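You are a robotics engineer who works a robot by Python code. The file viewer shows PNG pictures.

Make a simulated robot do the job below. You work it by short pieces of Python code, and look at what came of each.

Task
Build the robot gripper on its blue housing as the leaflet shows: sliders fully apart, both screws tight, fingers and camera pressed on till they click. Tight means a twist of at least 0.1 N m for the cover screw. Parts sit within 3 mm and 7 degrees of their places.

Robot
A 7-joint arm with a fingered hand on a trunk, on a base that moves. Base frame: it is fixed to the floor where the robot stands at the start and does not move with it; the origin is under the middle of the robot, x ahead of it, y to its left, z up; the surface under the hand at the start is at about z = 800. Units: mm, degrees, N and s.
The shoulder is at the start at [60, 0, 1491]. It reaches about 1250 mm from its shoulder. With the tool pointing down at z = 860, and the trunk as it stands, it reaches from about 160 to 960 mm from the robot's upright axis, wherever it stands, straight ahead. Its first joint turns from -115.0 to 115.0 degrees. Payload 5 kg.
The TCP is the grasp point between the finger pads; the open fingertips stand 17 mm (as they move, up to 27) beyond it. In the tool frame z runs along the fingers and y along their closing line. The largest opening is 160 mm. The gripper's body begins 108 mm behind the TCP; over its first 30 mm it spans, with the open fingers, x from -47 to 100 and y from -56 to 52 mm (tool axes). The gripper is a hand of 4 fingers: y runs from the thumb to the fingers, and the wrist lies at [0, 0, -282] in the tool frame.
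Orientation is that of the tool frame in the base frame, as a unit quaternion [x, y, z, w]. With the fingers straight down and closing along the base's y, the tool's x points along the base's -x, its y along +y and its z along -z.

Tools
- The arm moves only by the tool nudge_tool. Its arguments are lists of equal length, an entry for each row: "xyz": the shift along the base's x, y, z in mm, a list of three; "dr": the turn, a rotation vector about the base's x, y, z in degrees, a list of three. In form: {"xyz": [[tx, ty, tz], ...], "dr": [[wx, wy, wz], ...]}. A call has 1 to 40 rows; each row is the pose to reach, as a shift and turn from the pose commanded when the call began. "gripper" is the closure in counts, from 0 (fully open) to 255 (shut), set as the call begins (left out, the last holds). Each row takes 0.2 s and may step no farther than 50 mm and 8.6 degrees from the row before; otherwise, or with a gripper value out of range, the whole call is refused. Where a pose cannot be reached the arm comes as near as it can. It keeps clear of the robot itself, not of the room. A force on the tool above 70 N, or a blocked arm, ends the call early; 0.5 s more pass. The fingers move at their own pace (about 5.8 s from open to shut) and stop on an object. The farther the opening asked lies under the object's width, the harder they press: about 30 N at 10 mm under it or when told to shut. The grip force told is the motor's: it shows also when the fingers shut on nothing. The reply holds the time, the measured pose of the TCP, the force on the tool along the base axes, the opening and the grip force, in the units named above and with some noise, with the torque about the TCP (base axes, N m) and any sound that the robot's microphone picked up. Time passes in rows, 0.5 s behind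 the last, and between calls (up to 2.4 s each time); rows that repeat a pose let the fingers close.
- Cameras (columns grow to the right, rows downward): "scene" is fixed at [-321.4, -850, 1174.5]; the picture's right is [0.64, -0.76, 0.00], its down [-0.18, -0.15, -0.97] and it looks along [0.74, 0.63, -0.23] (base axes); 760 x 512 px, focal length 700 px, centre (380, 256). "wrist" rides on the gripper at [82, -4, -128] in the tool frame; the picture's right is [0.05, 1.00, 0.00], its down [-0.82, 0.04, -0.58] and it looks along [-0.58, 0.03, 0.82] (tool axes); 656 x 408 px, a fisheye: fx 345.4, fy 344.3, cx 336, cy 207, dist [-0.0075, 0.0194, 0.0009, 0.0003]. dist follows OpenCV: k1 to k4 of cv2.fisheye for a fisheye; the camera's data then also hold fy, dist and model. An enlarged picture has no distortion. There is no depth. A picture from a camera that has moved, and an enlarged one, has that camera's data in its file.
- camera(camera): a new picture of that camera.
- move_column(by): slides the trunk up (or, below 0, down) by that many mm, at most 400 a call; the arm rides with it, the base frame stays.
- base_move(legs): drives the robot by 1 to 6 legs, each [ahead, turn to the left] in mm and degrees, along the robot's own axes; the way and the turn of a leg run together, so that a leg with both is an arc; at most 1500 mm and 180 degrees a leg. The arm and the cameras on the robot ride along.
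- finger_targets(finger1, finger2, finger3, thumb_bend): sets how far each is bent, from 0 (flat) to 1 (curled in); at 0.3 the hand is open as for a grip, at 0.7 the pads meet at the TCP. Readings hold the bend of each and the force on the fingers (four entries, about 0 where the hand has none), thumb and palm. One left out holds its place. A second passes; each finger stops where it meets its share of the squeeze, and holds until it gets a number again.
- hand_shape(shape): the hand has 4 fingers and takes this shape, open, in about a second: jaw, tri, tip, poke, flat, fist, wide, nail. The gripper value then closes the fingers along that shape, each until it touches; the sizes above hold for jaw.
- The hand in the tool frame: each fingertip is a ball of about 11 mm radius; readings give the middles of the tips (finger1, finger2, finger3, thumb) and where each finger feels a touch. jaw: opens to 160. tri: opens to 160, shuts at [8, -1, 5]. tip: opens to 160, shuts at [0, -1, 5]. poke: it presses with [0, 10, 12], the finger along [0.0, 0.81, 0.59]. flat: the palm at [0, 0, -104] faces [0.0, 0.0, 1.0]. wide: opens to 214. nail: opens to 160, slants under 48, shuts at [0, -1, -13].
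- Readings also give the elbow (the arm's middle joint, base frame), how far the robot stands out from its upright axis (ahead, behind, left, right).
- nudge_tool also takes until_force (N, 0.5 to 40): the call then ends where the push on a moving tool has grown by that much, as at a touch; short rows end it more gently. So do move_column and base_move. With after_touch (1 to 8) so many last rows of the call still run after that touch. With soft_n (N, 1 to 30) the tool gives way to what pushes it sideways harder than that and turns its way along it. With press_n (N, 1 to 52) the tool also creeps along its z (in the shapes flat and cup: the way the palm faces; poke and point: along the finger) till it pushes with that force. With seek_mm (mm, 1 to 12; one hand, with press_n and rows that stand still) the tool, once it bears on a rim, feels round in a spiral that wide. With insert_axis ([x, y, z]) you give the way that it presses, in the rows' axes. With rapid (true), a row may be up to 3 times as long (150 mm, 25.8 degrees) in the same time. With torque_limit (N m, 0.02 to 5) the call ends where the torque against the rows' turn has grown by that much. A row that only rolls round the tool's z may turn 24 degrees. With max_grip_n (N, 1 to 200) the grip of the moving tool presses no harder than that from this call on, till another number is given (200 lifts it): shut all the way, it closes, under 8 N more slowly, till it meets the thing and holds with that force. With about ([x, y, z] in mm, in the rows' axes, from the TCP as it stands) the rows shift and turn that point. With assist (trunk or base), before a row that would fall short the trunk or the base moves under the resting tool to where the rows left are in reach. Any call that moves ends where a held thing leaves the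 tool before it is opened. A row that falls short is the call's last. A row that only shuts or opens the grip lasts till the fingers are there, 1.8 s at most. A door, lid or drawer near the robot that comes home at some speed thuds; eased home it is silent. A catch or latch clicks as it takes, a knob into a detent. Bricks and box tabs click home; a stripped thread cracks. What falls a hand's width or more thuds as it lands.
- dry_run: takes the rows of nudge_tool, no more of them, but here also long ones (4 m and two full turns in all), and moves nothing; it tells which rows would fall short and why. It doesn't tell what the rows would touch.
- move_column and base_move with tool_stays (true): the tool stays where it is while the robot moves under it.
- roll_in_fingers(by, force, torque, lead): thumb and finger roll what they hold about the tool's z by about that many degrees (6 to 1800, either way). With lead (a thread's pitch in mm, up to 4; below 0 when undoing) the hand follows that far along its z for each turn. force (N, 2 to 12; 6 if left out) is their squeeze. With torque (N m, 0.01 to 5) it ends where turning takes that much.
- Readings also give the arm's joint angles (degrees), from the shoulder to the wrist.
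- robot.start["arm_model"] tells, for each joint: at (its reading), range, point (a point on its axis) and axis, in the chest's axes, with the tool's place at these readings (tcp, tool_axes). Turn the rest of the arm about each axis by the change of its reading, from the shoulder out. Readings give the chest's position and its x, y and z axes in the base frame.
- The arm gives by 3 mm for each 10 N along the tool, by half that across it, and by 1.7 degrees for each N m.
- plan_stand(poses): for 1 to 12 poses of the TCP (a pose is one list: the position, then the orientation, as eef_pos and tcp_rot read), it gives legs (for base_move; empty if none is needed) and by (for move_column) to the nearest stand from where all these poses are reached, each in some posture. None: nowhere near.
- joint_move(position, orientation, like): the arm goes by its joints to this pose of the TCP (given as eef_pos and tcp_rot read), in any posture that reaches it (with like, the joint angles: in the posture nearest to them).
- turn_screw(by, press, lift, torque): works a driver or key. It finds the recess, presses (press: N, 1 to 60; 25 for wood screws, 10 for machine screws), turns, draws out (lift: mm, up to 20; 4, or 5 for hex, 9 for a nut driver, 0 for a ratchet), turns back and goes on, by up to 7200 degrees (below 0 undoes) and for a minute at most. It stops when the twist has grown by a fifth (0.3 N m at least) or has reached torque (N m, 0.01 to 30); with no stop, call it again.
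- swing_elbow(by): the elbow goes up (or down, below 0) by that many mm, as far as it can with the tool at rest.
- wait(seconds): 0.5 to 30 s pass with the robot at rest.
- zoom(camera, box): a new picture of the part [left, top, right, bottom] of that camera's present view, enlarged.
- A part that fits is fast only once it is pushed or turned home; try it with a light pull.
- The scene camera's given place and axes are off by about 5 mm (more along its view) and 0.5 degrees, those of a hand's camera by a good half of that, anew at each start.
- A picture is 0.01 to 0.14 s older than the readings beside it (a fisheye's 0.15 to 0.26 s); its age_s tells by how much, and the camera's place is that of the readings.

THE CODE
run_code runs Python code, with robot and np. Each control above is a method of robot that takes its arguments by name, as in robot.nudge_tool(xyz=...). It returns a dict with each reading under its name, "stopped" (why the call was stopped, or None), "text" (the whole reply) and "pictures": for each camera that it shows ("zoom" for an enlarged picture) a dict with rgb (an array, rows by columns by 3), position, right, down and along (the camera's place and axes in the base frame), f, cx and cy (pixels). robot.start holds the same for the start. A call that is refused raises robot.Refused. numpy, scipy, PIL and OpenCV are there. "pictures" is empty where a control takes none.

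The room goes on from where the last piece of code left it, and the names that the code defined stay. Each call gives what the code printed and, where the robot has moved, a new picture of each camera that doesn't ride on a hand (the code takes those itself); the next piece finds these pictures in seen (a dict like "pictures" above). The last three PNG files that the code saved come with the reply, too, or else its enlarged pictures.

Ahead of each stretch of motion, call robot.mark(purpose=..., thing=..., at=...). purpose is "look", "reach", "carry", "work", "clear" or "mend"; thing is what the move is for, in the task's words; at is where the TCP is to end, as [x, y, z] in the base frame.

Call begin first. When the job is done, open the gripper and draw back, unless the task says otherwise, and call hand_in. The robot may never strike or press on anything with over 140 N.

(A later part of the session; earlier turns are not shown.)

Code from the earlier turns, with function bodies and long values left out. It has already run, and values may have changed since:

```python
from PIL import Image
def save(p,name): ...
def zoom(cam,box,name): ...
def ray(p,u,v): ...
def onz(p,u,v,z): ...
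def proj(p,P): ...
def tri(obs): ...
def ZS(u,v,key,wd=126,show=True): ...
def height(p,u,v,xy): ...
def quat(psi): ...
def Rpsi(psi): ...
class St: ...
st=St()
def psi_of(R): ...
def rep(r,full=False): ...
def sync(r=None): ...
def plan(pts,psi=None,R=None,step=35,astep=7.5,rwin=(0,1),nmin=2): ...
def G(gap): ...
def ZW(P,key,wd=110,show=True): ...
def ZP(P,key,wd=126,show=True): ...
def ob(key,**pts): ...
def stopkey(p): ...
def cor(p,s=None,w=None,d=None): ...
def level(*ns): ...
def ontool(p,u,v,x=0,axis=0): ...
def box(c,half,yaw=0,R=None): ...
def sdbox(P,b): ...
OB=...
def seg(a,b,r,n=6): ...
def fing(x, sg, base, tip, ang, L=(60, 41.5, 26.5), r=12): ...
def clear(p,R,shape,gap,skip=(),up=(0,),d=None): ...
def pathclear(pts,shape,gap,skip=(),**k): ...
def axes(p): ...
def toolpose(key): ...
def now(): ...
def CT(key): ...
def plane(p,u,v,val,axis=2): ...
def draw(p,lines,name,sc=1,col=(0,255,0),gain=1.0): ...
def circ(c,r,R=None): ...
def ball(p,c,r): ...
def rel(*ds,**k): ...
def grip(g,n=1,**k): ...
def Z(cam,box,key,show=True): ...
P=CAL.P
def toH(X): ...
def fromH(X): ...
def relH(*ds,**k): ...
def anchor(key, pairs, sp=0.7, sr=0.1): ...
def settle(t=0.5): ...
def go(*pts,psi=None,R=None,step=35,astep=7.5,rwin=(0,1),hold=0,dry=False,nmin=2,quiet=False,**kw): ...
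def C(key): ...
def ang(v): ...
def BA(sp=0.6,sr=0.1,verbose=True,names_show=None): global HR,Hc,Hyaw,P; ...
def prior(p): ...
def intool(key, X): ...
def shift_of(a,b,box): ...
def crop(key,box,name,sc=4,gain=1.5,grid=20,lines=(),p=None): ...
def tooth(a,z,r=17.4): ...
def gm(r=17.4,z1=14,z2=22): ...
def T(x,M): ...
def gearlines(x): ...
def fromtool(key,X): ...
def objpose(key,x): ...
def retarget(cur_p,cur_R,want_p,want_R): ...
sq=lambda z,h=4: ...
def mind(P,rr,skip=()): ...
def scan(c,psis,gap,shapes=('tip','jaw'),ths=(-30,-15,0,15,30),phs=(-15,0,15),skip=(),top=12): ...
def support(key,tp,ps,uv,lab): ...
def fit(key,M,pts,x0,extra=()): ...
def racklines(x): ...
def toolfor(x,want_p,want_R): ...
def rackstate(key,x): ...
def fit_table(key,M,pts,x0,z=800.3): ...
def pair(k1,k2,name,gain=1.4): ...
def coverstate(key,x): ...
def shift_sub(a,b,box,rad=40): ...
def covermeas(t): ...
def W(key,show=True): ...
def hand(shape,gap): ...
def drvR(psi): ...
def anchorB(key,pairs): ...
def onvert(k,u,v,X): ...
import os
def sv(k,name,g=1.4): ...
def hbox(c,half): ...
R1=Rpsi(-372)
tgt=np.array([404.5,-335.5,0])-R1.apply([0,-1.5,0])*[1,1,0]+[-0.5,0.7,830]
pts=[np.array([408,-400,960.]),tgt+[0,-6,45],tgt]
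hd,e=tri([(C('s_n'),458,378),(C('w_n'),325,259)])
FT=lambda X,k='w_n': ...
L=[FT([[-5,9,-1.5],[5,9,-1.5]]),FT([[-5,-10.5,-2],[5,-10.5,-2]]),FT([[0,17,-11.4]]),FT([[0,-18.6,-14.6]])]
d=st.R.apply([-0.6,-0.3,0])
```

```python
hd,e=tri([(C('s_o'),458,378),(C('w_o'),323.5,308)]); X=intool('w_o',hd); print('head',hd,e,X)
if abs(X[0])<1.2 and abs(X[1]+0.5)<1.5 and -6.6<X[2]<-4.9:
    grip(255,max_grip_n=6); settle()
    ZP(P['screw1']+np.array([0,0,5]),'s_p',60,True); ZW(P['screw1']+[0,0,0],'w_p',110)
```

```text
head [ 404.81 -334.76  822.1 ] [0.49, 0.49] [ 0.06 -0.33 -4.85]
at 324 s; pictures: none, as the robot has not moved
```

```python
rel([0,0,-0.8],nmin=1)
grip(255,max_grip_n=6); settle()
ZP(P['screw1']+np.array([0,0,5]),'s_p',60,True); ZW(P['screw1']+[0,0,0],'w_p',110)
```

```text
t 324.3 pos [404.7, -336.0, 816.8] cmd [ 404.84 -333.75  816.4 ] psi -371.7 zax [0.008, -0.005, -1.0] F [0.6, 0.1, 0.0] T [-0.02, -0.01, 0.01] gap 13.9 grip 0.1 ff [0.0, 0.0, 0.0, 0.0, 0.0, 0.0] stop None {"joints allow a turn about the tool's z of": [90.0, -180.0]}
t 325.6 pos [404.7, -336.1, 816.5] cmd [ 404.84 -333.75  816.4 ] psi -371.7 zax [0.007, -0.007, -1.0] F [0.4, -0.2, 1.6] T [-0.01, 0.01, 0.0] gap 4.1 grip 5.8 ff [0.1, 5.2, 0.0, 0.0, 5.4, 0.0] stop None {'mean force': [-0.03, -0.09, 0.84], 'touch': [None, [0.3, 3.7, -4.4], None, [-0.2, -6.7, -3.7]], "joints allow a turn about the tool's z of": [90.0, -180.0]}
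[[29.3, 115.7, -6.5], [-0.1, 10.6, -12.3], [-29.5, 114.8, -7.8], [0.1, -14.8, -13.6]]
t 326.1 pos [404.7, -336.1, 816.5] cmd [ 404.84 -333.75  816.4 ] psi -371.7 zax [0.007, -0.007, -1.0] F [0.2, 0.2, 2.9] T [-0.04, -0.02, 0.03] gap 3.6 grip 6.0 ff [0.0, 5.5, 0.0, 0.1, 5.5, 0.0] stop None {'mean force': [-0.01, 0.04, 1.81], 'touch': [None, [-0.2, 4.0, -3.7], None, [0.3, -6.6, -2.6]]}
at 326 s; pictures: scene, s_p.png, w_p.png
```

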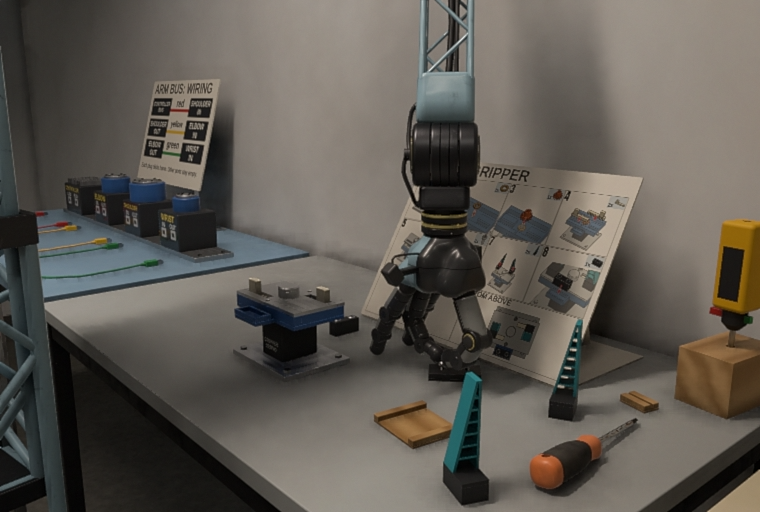

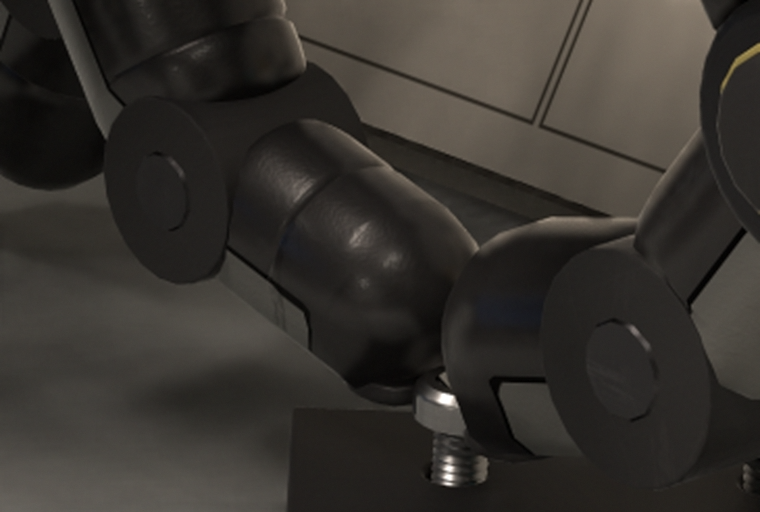

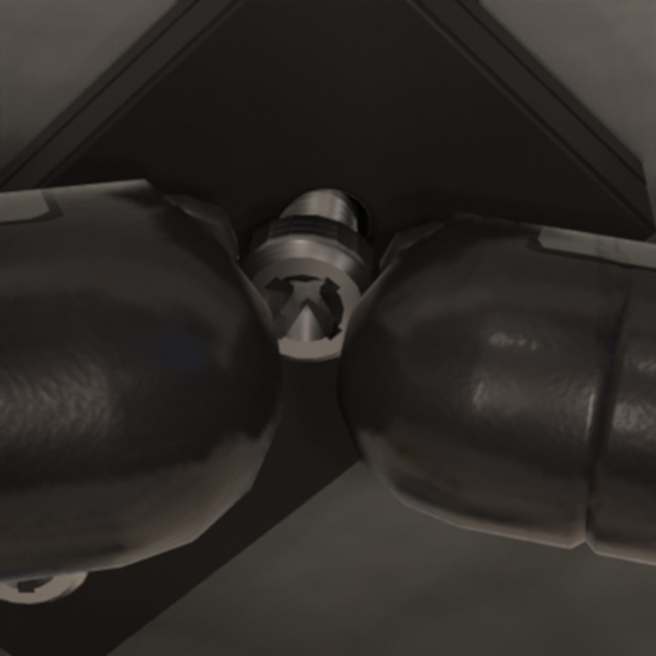

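```python
robot.mark(purpose='carry',thing='screw',at=[282.0,-124.0,905.0])
d=st.R.apply([0,0.9,0]); d[2]=0
rel(d+[0,0,3],d+[0,0,12],d+[0,0,28],step=4); settle()
print(st.last['fingertips'])
ZP(st.p+np.array([0,0,-4]),'s_q',60,True); ZW(st.p+[0,0,0],'w_q',110)
```

```text
t 328.5 pos [405.4, -332.9, 844.1] cmd [ 405.02 -332.87  844.4 ] psi -371.7 zax [0.008, -0.005, -1.0] F [-0.4, 0.1, -0.2] T [0.01, 0.0, 0.01] gap 2.9 grip 6.0 ff [0.1, 4.9, 0.0, 0.0, 4.7, 0.0] stop None {'touch': [None, [1.5, 4.3, -3.2], None, [0.1, -7.0, -2.5]], "joints allow a turn about the tool's z of": [90.0, -210.0]}
t 329.0 pos [405.3, -332.9, 844.0] cmd [ 405.02 -332.87  844.4 ] psi -371.7 zax [0.008, -0.005, -1.0] F [0.8, 0.7, -0.3] T [0.01, 0.02, -0.01] gap 2.9 grip 6.0 ff [0.0, 4.9, 0.0, 0.0, 4.6, 0.1] stop None {'mean force': [0.17, 0.03, 0.18], 'touch': [None, [1.1, 4.2, -3.6], None, [0.1, -7.8, -2.1]]}
[[30.1, 94.1, 3.7], [-0.1, 10.6, -12.3], [-29.3, 98.4, 3.9], [0.1, -14.8, -13.6]]
at 329 s; pictures: scene, s_q.png, w_q.png
```

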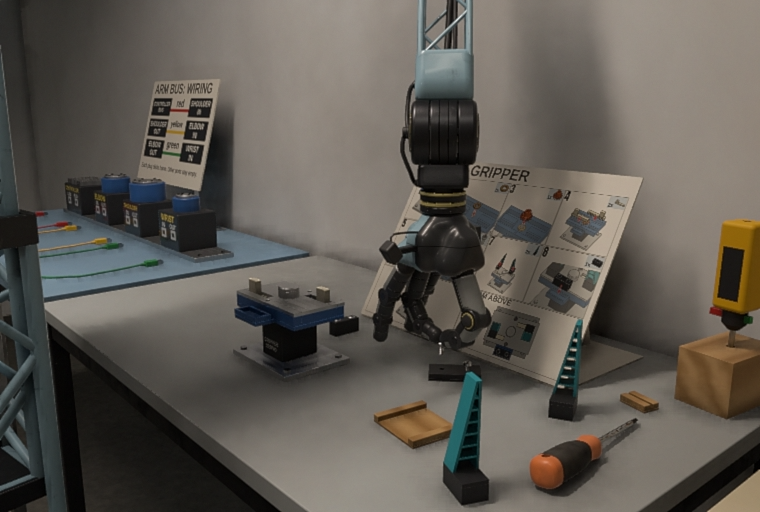

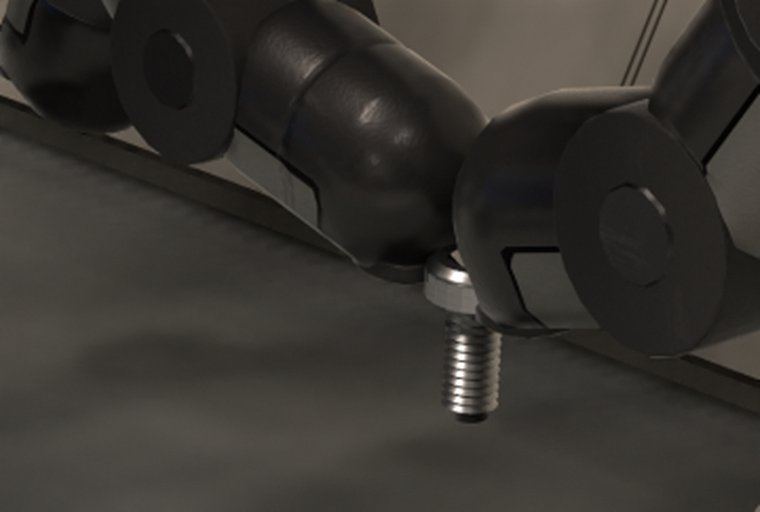

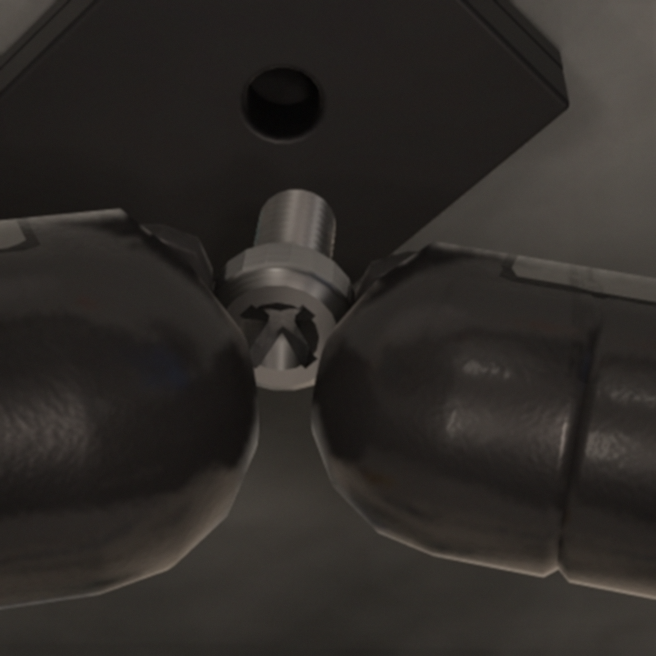

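```python
def circ(c,ax,r,n=32):
    ax=np.array(ax,float)/np.linalg.norm(ax); a=np.cross(ax,[1,0,0]); a/=np.linalg.norm(a); b=np.cross(ax,a)
    return [np.array(c)+r*(np.cos(t)*a+np.sin(t)*b) for t in np.linspace(0,2*np.pi,n)]
def scrlines(h,ax,Ls=18.4):
    ax=np.array(ax)/np.linalg.norm(ax)
    return [circ(h,ax,4.9),circ(h+1.8*ax,ax,6),circ(h+4.6*ax,ax,6),circ(h+Ls*ax,ax,3.1),circ(h+(Ls+1.5)*ax,ax,1.9)]
en,e=tri([(C('s_q'),471,404),(C('w_q'),298,222)]); print(en,e,intool('w_q',en))
hd,e=tri([(C('s_q'),476,266),(C('w_q'),283,340)]); print(hd,e,intool('w_q',hd))
ax=en-hd; print(np.linalg.norm(ax),ax/np.linalg.norm(ax))
L=scrlines(hd,ax,np.linalg.norm(ax))
crop('s_q',[390,220,560,440],'c1.png',4,2.0,lines=L)
crop('w_q',[180,160,400,420],'c2.png',3,2.0,lines=L)
```

```text
[ 404.22 -333.27  832.86] [0.36, 0.36] [ 0.8  -0.64 11.03]
[ 404.35 -333.88  848.66] [0.07, 0.07] [ 0.42 -1.27 -4.77]
15.816010768800995 [-0.01  0.04 -1.  ]
at 329 s; pictures: c1.png, c2.png
```

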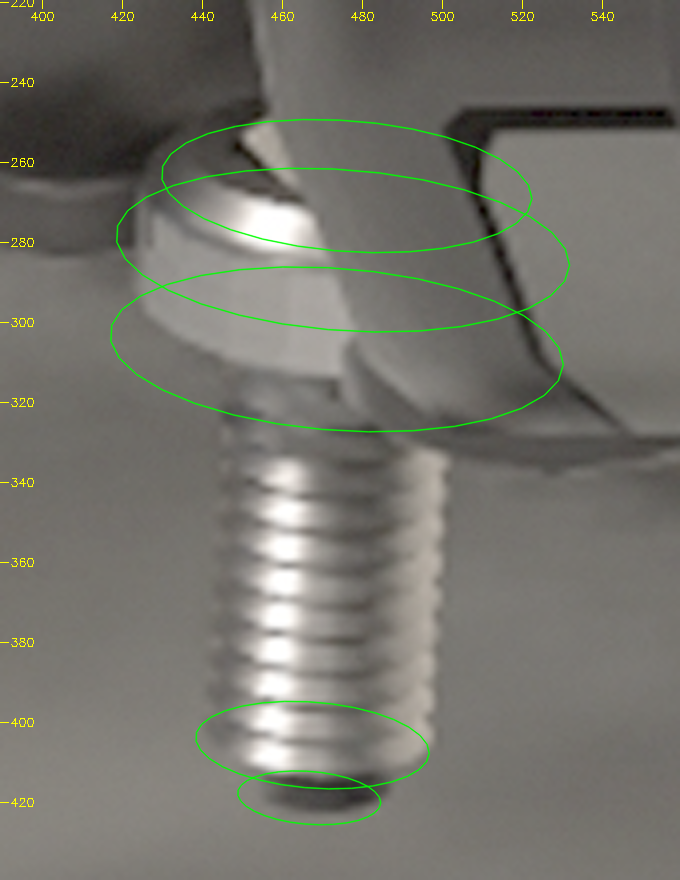

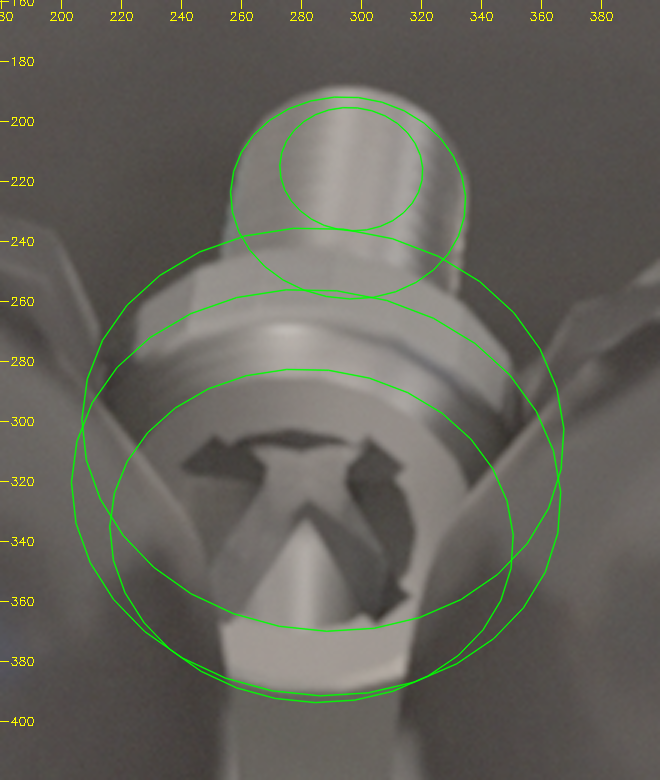

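```python
scrT=np.array([0.8,-0.6,12.3])
R2=Rpsi(-348)
tgt=fromH(np.array([-35.4,-0.1,9.5]))-R2.apply(scrT)
pts=[np.array([398,-325,905.]),np.array([360,-270,955.]),np.array([300,-170,962.]),tgt+[0,-2,32],tgt]
print(tgt,pathclear(pts,'nail',4,skip=('scr1',),psi=-348,rwin=(0.1,0.8)))
go(*pts,psi=-348,rwin=(0.1,0.8),step=28); settle()
ZP(st.p+np.array([0,0,-10]),'s_r',60,True); ZW(st.p+[0,0,-8],'w_r',110)
```

```text
[ 282.61 -123.15  911.5 ] [('knob1', 11), ('knob0', 11), ('knob2', 12), ('knob7', 13)]
t 332.8 pos [282.4, -124.8, 912.5] cmd [ 282.61 -123.15  911.5 ] psi -347.9 zax [0.011, -0.009, -1.0] F [0.3, 0.5, 0.1] T [0.01, -0.01, -0.01] gap 2.9 grip 6.1 ff [0.0, 4.9, 0.0, 0.0, 5.0, 0.0] stop None {'touch': [None, [0.1, 3.7, -2.4], None, [0.5, -6.6, -2.4]], "joints allow a turn about the tool's z of": [100.0, -110.0]}
t 333.3 pos [282.2, -124.9, 912.8] cmd [ 282.61 -123.15  911.5 ] psi -347.9 zax [0.011, -0.009, -1.0] F [-1.3, -0.2, -0.2] T [-0.03, 0.0, 0.0] gap 2.9 grip 6.1 ff [0.0, 4.9, 0.0, 0.0, 5.0, 0.0] stop None {'mean force': [-0.13, -0.08, -0.19], 'touch': [None, [1.3, 4.4, -3.3], None, [-0.2, -7.2, -2.3]]}
at 333 s; pictures: scene, s_r.png, w_r.png
```

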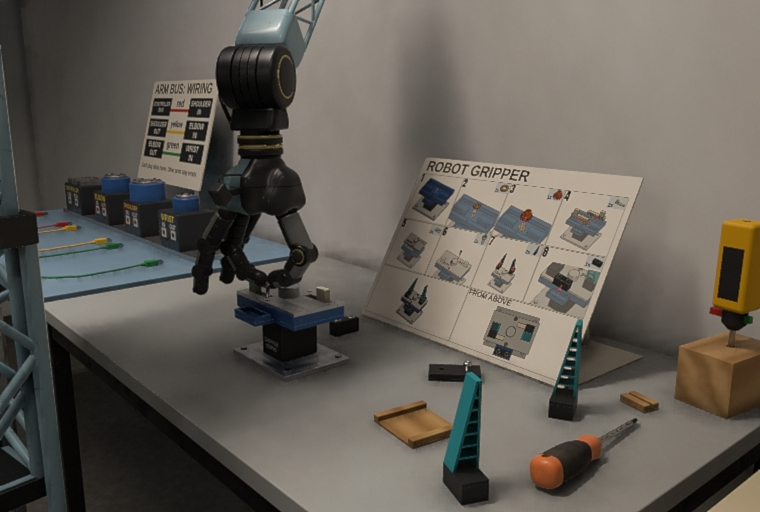

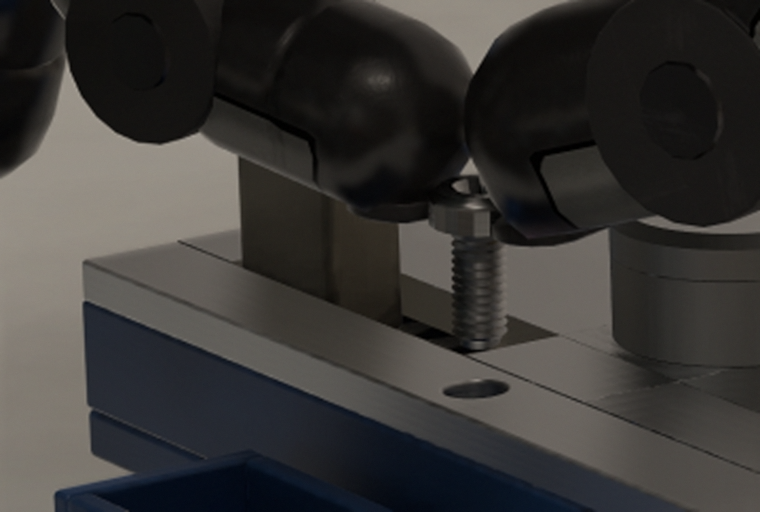

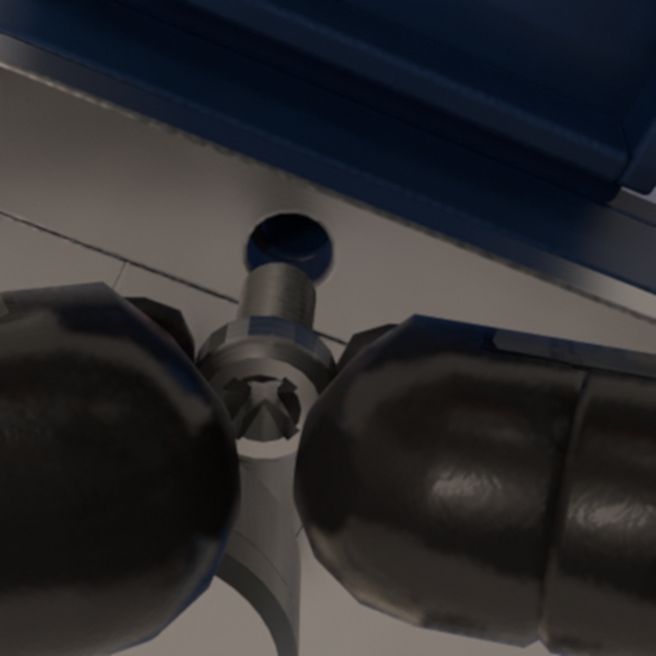

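```python
ho,e=tri([(C('s_r'),476,388.5),(C('w_r'),289.5,250)]); print('hole',ho,e,toH(ho))
en,e=tri([(C('s_r'),480,340),(C('w_r'),278.5,296)]); print('end',en,e,intool('w_r',en))
hd,e=tri([(C('s_r'),479.5,187),(C('w_r'),265,410)]); print('head',hd,e,intool('w_r',hd))
print(ho-en,ho-hd)
crop('s_r',[400,150,570,420],'c1.png',4,2.0,lines=[circ(ho,[0,0,1],3.65),circ(en,en-hd,3.05),circ(hd,en-hd,4.5)])
crop('w_r',[180,190,400,470],'c2.png',3,2.0,lines=[circ(ho,[0,0,1],3.65),circ(en,en-hd,3.05),circ(hd,en-hd,4.5)])
```

```text
hole [ 281.45 -124.51  894.81] [0.31, 0.31] [-35.8   -0.78   5.11]
end [ 282.4  -124.82  900.32] [0.02, 0.02] [ 0.43 -0.54 12.17]
head [ 282.16 -125.6   917.73] [0.2, 0.2] [ 0.7  -1.42 -5.23]
[-0.95  0.3  -5.51] [ -0.72   1.09 -22.92]
at 333 s; pictures: c1.png, c2.png
```

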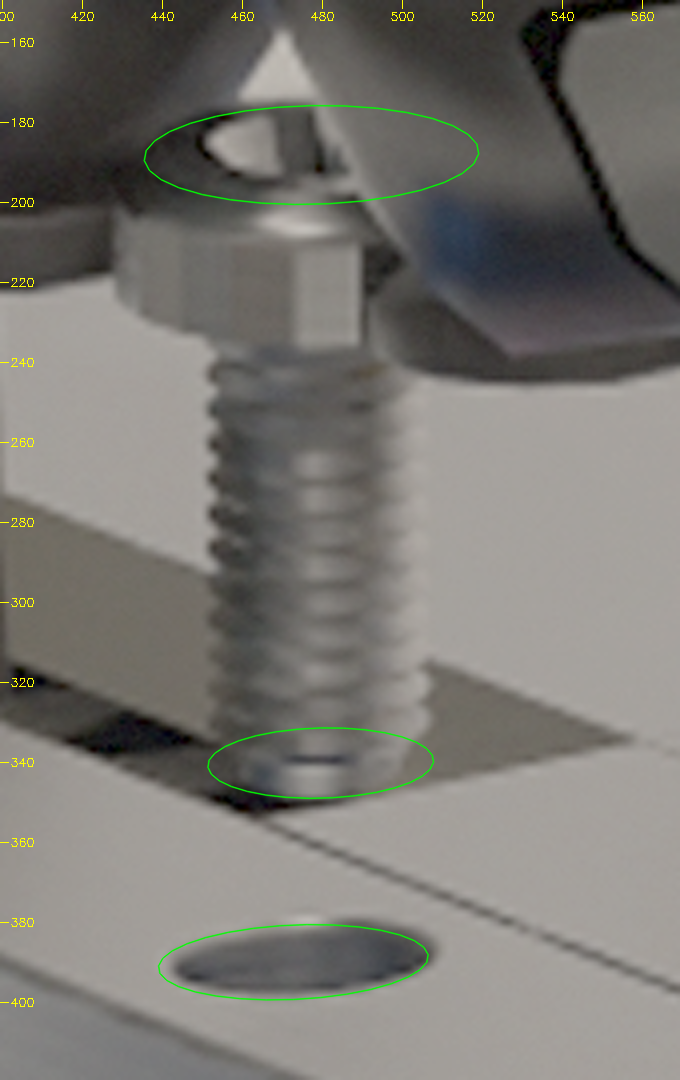

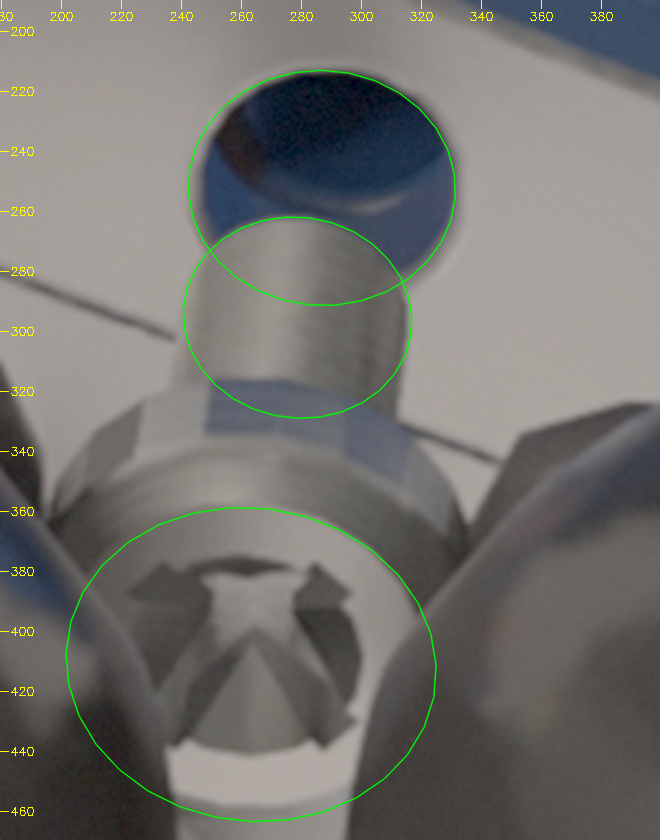

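```python
r=rel([-0.7,0.6,-3.5],[-0.7,0.7,-18],step=1.5,until_force=2); settle()
ZP(fromH(np.array([-35.4,0,8])),'s_s',60,True); ZW(st.p+[0,0,-8],'w_s',110)
```

```text
t 336.1 pos [282.0, -122.6, 899.0] cmd [ 281.91 -122.46  899.02] psi -347.9 zax [0.011, -0.009, -1.0] F [-0.3, 0.1, 0.9] T [-0.01, 0.01, -0.01] gap 2.6 grip 6.0 ff [0.1, 5.8, 0.1, 0.0, 5.2, 0.0] stop stopped in row 11: the force on the tool changed by as much as was asked; the commanded pose now lies on the row's line, as far along as the tool got {'touch': [None, [-0.6, 3.9, -1.9], None, [0.8, -6.1, -2.3]], "joints allow a turn about the tool's z of": [100.0, -100.0], 'stopped in row 11': "the force on the tool changed by as much as was asked; the commanded pose now lies on the row's line, as far along as the tool got"}
t 336.6 pos [282.0, -122.7, 899.1] cmd [ 281.91 -122.46  899.02] psi -347.9 zax [0.009, -0.009, -1.0] F [-1.9, 1.9, 0.1] T [0.01, 0.03, -0.02] gap 2.6 grip 5.9 ff [0.0, 6.3, 0.1, 0.1, 3.9, 0.1] stop None {'mean force': [-1.35, 1.46, 0.62], 'touch': [None, [-0.4, 3.9, -1.9], None, [1.7, -6.5, -1.6]]}
at 337 s; pictures: scene, s_s.png, w_s.png
```

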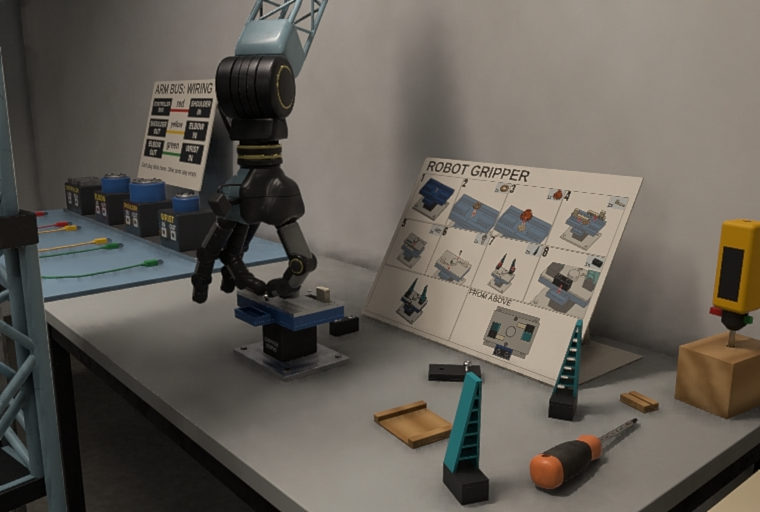

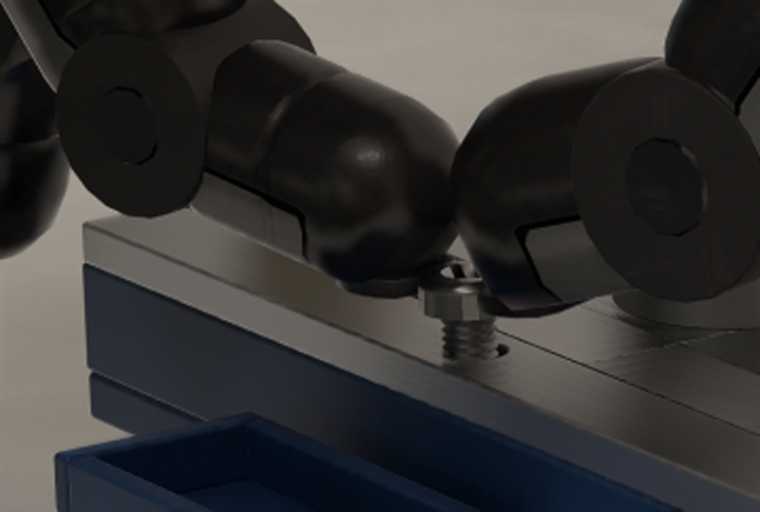

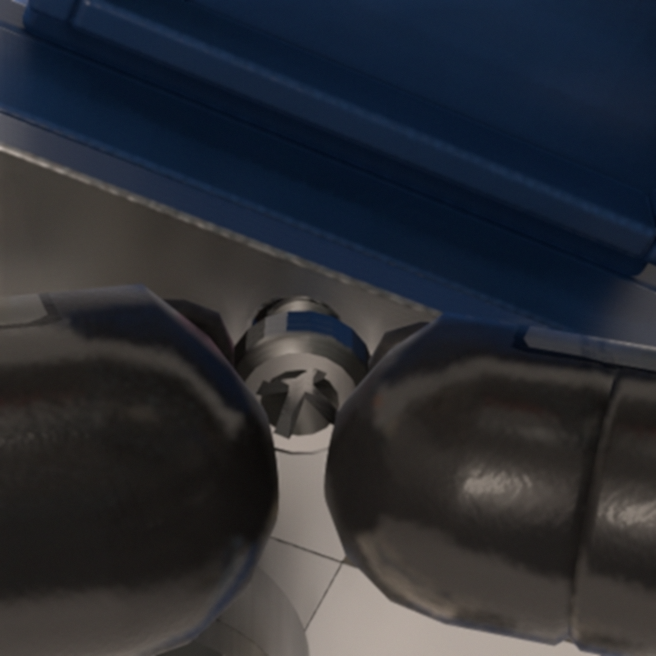

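```python
hd0,e=tri([(C('s_s'),469,269),(C('w_s'),299,403)]); print('head',hd0,e,intool('w_s',hd0),toH(hd0))
robot.mark(purpose='work',thing='screw',at=[281.9,-122.5,894.5])
r=robot.roll_in_fingers(by=360,force=6,lead=1.0); rep(r,True)
settle()
ZP(fromH(np.array([-35.4,0,8])),'s_t',60,True); ZW(st.p+[0,0,-8],'w_t',110)
```

```text
head [ 281.69 -123.32  903.7 ] [0.48, 0.48] [ 0.56 -1.36 -4.46] [-35.75   0.44  13.99]
time: 345.4
eef_pos: [283.3, -122.8, 901.2]
tcp_rot: [-0.363, 0.932, -0.001, 0.005]
wrist_force: [0.2, -0.2, 0.2]
mean force: [-0.06, 0.17, 0.1]
torque: [-0.02, 0.0, -0.04]
finger_gap: 0.0
grasp_force: 6.7
shape: nail
bend: [0.25, 0.75, 0.25, 0.85]
finger forces: [0.1, 0.0, 0.0, 0.1, 0.0, 0.0]
fingertips: [[30.4, 97.1, 3.1], [0.2, 8.0, -12.8], [-29.7, 96.6, 4.3], [0.3, -11.8, -14.0]]
joint angles: [-13.8, 86.5, -28.4, 141.6, 144.1, 54.2, 82.6]
elbow: [551.4, 102.5, 1485.1]
trunk travel left (down, up): [-847.0, 143.0]
robot x, y, heading: [-1.2, -0.5, -0.1]
stands out: [641.0, 310.0, 350.0, 350.0]
chest position: [-0.9, -1.0, 1491.1]
chest axes: [[1.0, 0.0, -0.0001], [0.0, 1.0, -0.0001], [0.0001, 0.0001, 1.0]]
fingers rolled: 30.0
strokes: 1
stopped: the grip shut on nothing
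t 345.9 pos [283.3, -122.7, 901.2] cmd [ 281.91 -122.46  899.02] psi -317.4 zax [0.01, 0.002, -1.0] F [-0.2, -0.2, -0.9] T [0.01, -0.01, -0.03] gap 0.0 grip 5.9 ff [0.0, 0.0, 0.0, 0.1, 0.0, 0.1] stop None {'mean force': [-0.23, 0.48, 0.16]}
at 346 s; pictures: scene, s_t.png, w_t.png
```

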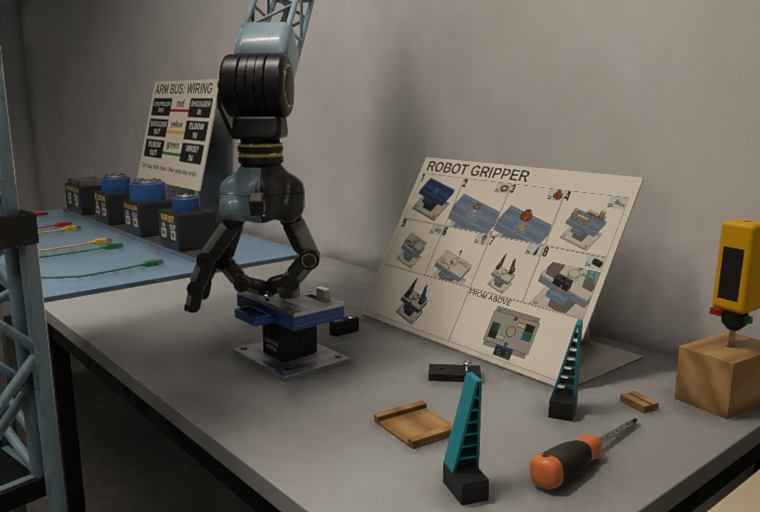

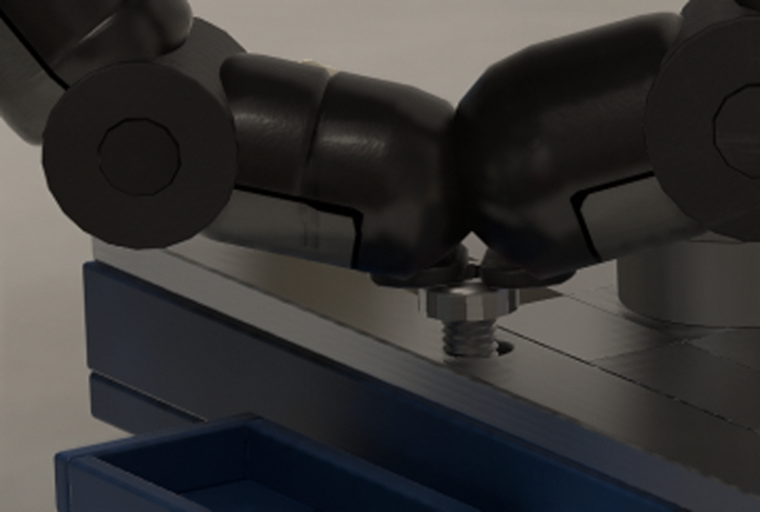

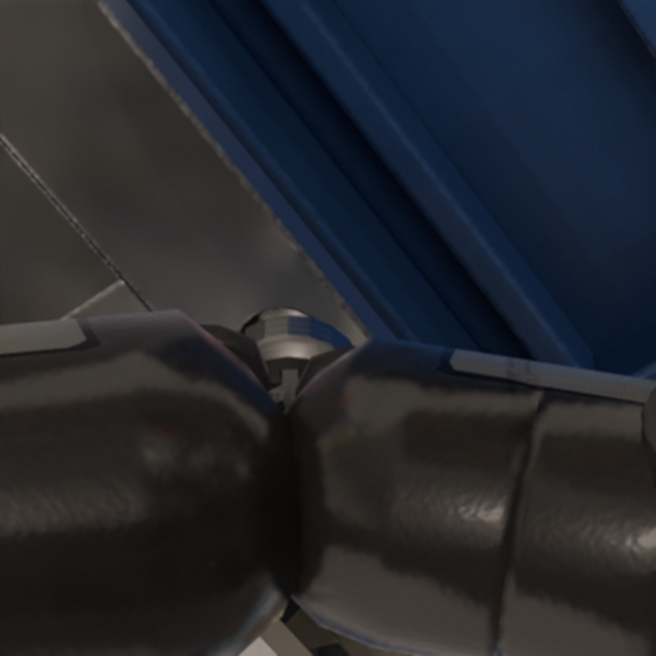

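```python
ZP(fromH(np.array([0,0,5])),'s_u',130,True); W('w_u')
pair('s_r','s_t','a.png',1.8)
```

```text
at 346 s; pictures: s_u.png, w_u.png, a.png
```

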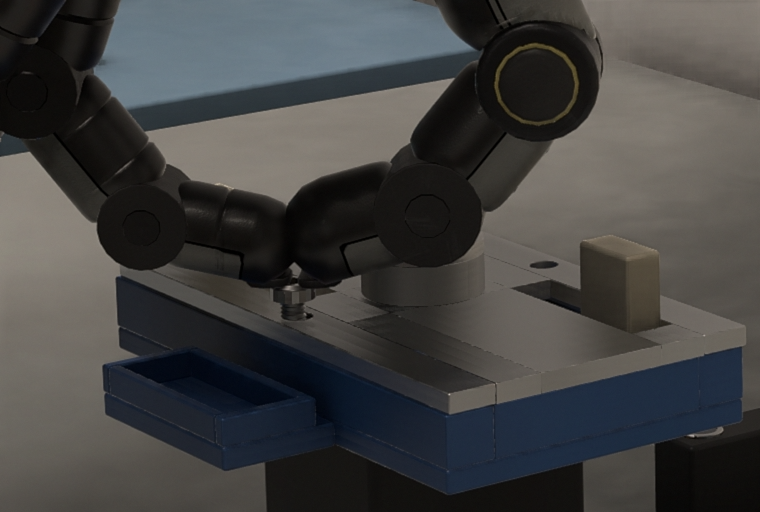

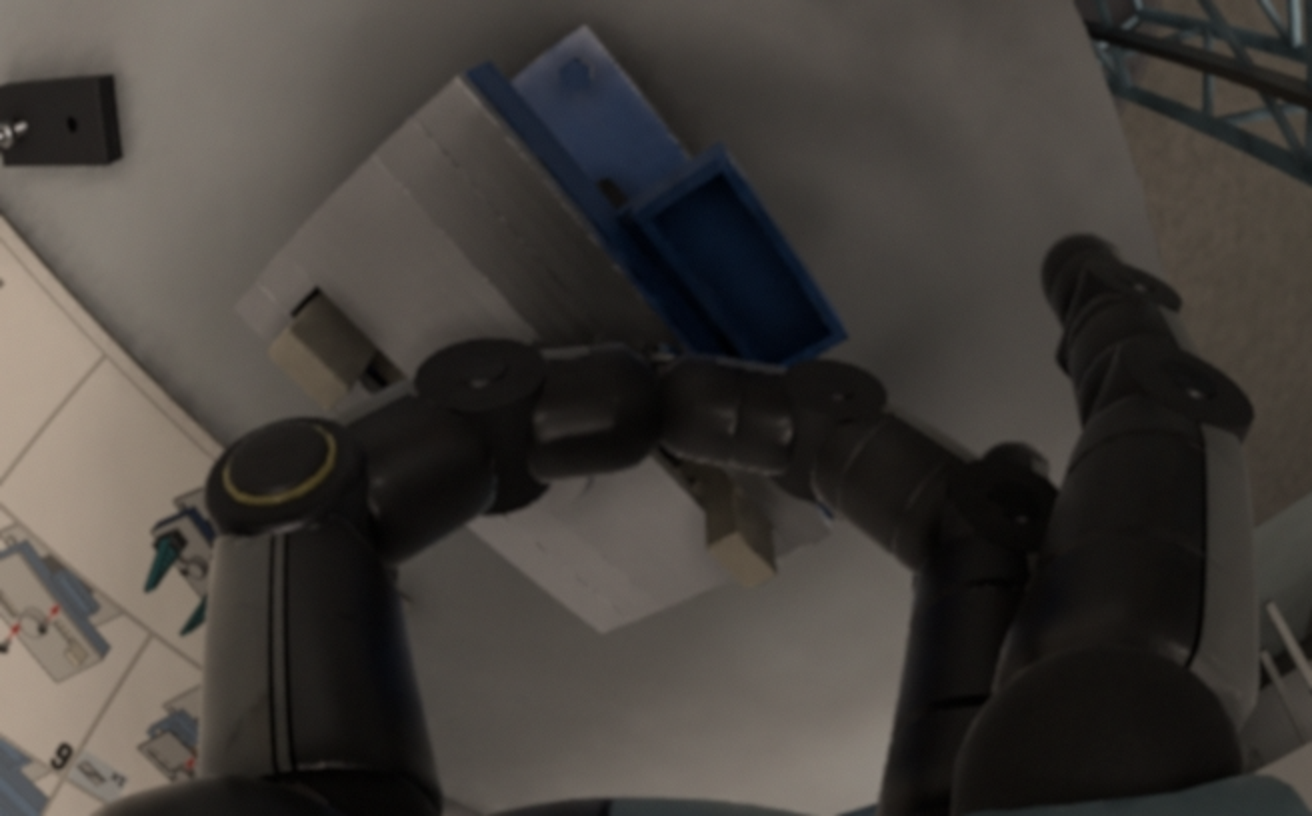

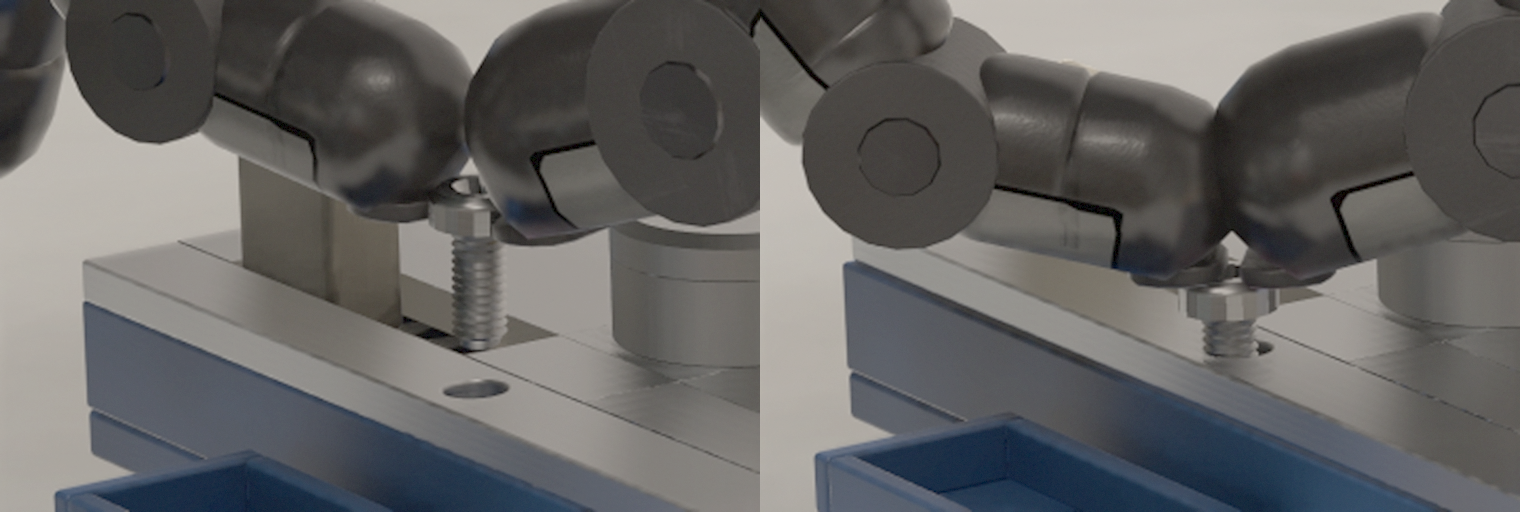

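```python
st.p=np.array([282.9,-122.0,901.0]); st.R=Rpsi(-317.5); st.psi=-317.5
R1=Rpsi(-351)
tgt=np.array([424.5,-363.1,0])-R1.apply([0,-1.3,0])*[1,1,0]+[0,0.6,830]
pts=[st.p+[0,0,30],np.array([305,-170,965.]),np.array([385,-300,945.]),tgt+[-2,3,45],tgt]
del OB['scr1']
print(pathclear(pts,'nail',14,psi=-351,rwin=(0.25,0.85)))
robot.mark(purpose='reach',thing='screw',at=[float(tgt[0]),float(tgt[1]),816.5])
go(*pts,psi=-351,rwin=(0.25,0.85),step=30,gripper=G(14),max_grip_n=3.5)
settle()
print(st.last['fingertips'])
ZP(P['screw2']+np.array([0,0,5]),'s_v',60,True); ZW(P['screw2']+[0,0,6],'w_v',110); ZP(fromH(np.array([0,0,5])),'s_v2',130,True)
```

```text
[('knob1', -3), ('knob0', -2), ('knob2', -2), ('knob3', -1)]
t 350.0 pos [423.7, -362.7, 833.2] cmd [ 424.3  -361.22  830.  ] psi -351.1 zax [0.008, -0.001, -1.0] F [-0.4, -0.5, -0.6] T [0.0, -0.01, 0.04] gap 14.0 grip 0.0 ff [0.0, 0.0, 0.1, 0.0, 0.0, 0.0] stop None {"joints allow a turn about the tool's z of": [120.0, -190.0]}
t 350.5 pos [423.9, -362.2, 833.6] cmd [ 424.3  -361.22  830.  ] psi -351.1 zax [0.01, -0.003, -1.0] F [-0.2, 0.3, -0.4] T [-0.02, -0.03, 0.03] gap 14.0 grip 0.1 ff [0.0, 0.0, 0.0, 0.1, 0.0, 0.0] stop None {'mean force': [0.18, -0.1, 0.18]}
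[[29.7, 125.1, -15.3], [-0.4, 17.7, -12.7], [-29.7, 124.1, -13.7], [-0.6, -19.9, -14.9]]
at 350 s; pictures: scene, s_v.png, w_v.png, s_v2.png
```

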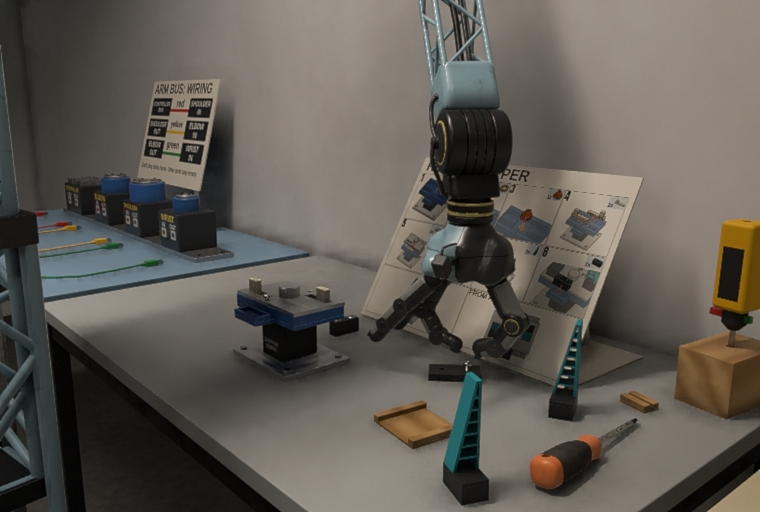

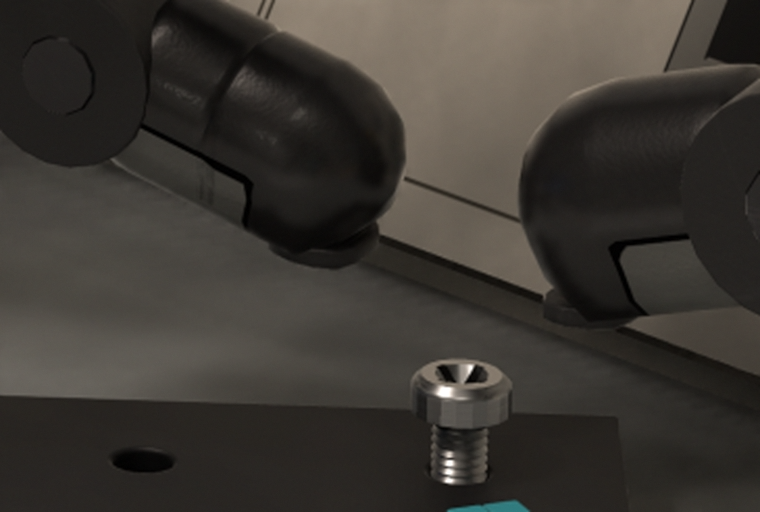

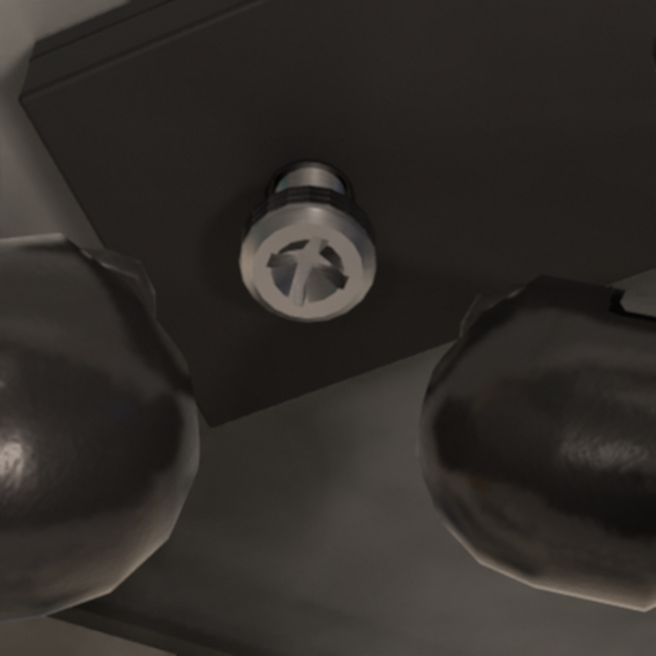

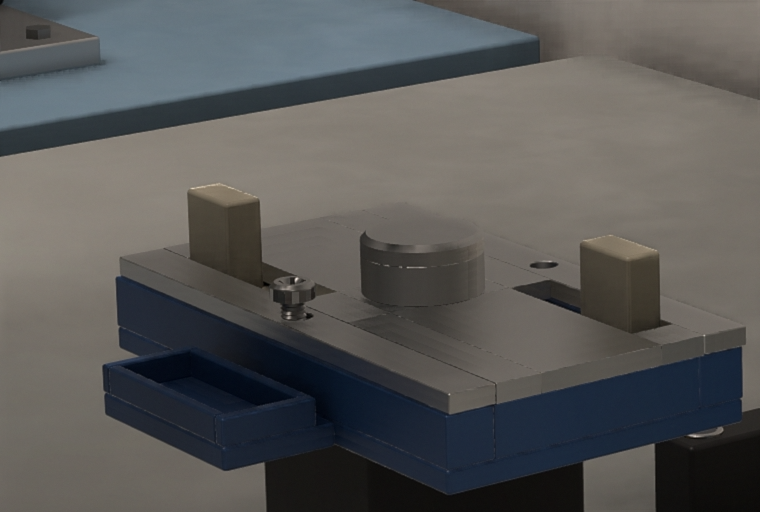

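```python
st.p[2]+=3.7
hd,e=tri([(C('s_v'),462,374.5),(C('w_v'),307,272)]); X=intool('w_v',hd); print('head',hd,e,X)
for nm,pt in (('cFL',[-42,74.5,3]),('cFR',[-42,-74.5,3]),('cBR',[42,-74.5,3])):
    ZP(fromH(np.array(pt,float)),'s_'+nm,60,False)
    c=np.round(proj(C('s_'+nm),fromH(np.array(pt,float)))[0]).astype(int)
    crop('s_'+nm,[c[0]-90,c[1]-70,c[0]+90,c[1]+70],'c_%s.png'%nm,4,2.0)
Image.fromarray(np.hstack([np.array(Image.open('c_%s.png'%n)) for n in ('cFL','cFR','cBR')])).save('a.png')
for n in ('cFL','cFR','cBR'): os.remove('c_%s.png'%n)
```

```text
head [ 424.21 -362.76  822.63] [0.31, 0.31] [-0.05 -0.9   9.64]
at 350 s; pictures: none, as the robot has not moved
```

```python
Image.open('a.png').save('b.png')
```

```text
at 350 s; pictures: none, as the robot has not moved
```

```python
im=Image.open('a.png'); print(im.size); im.resize((1620,420)).save('c1.png')
```

```text
(2160, 560)
at 350 s; pictures: c1.png
```

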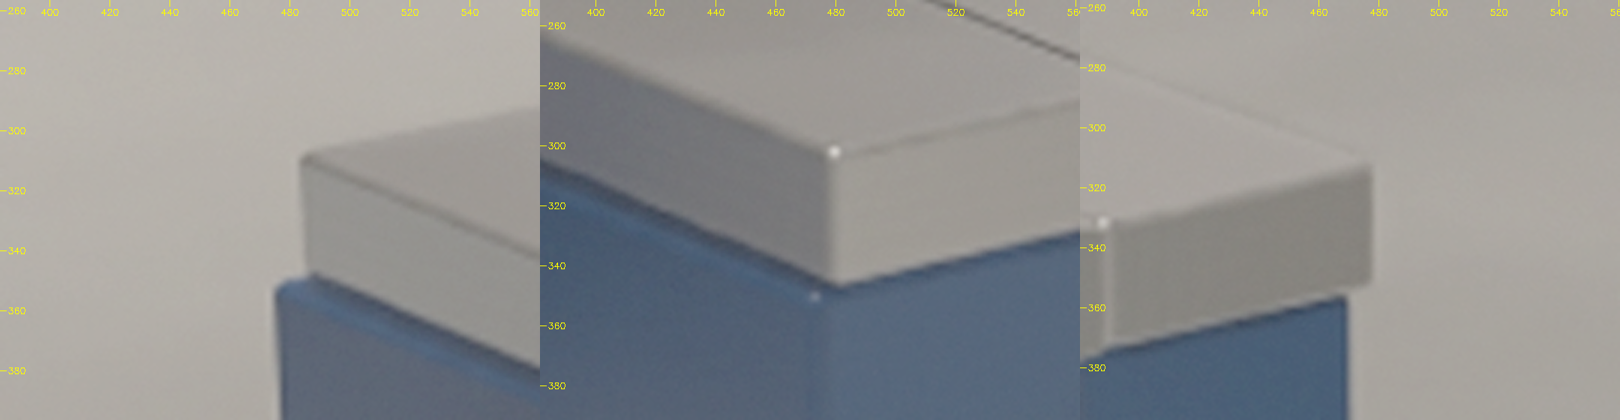

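```python
rel([0,0,-15.2],step=4); settle()
ZP(P['screw2']+np.array([0,0,5]),'s_w',60,True); ZW(P['screw2']+[0,0,0],'w_w',110)
```

```text
t 352.3 pos [425.6, -362.5, 816.0] cmd [ 424.3  -361.22  818.5 ] psi -351.1 zax [0.01, -0.003, -1.0] F [-0.2, -0.2, 1.6] T [-0.03, -0.01, 0.01] gap 14.0 grip 0.1 ff [0.0, 0.0, 0.0, 0.0, 0.0, 0.1] stop None {"joints allow a turn about the tool's z of": [120.0, -180.0]}
t 352.8 pos [425.5, -362.3, 816.0] cmd [ 424.3  -361.22  818.5 ] psi -351.1 zax [0.01, -0.003, -1.0] F [0.4, 1.3, 0.3] T [-0.03, 0.02, -0.01] gap 14.0 grip 0.0 ff [0.0, 0.0, 0.1, 0.1, 0.0, 0.1] stop None {'mean force': [0.02, -0.12, 0.19]}
at 353 s; pictures: scene, s_w.png, w_w.png
```

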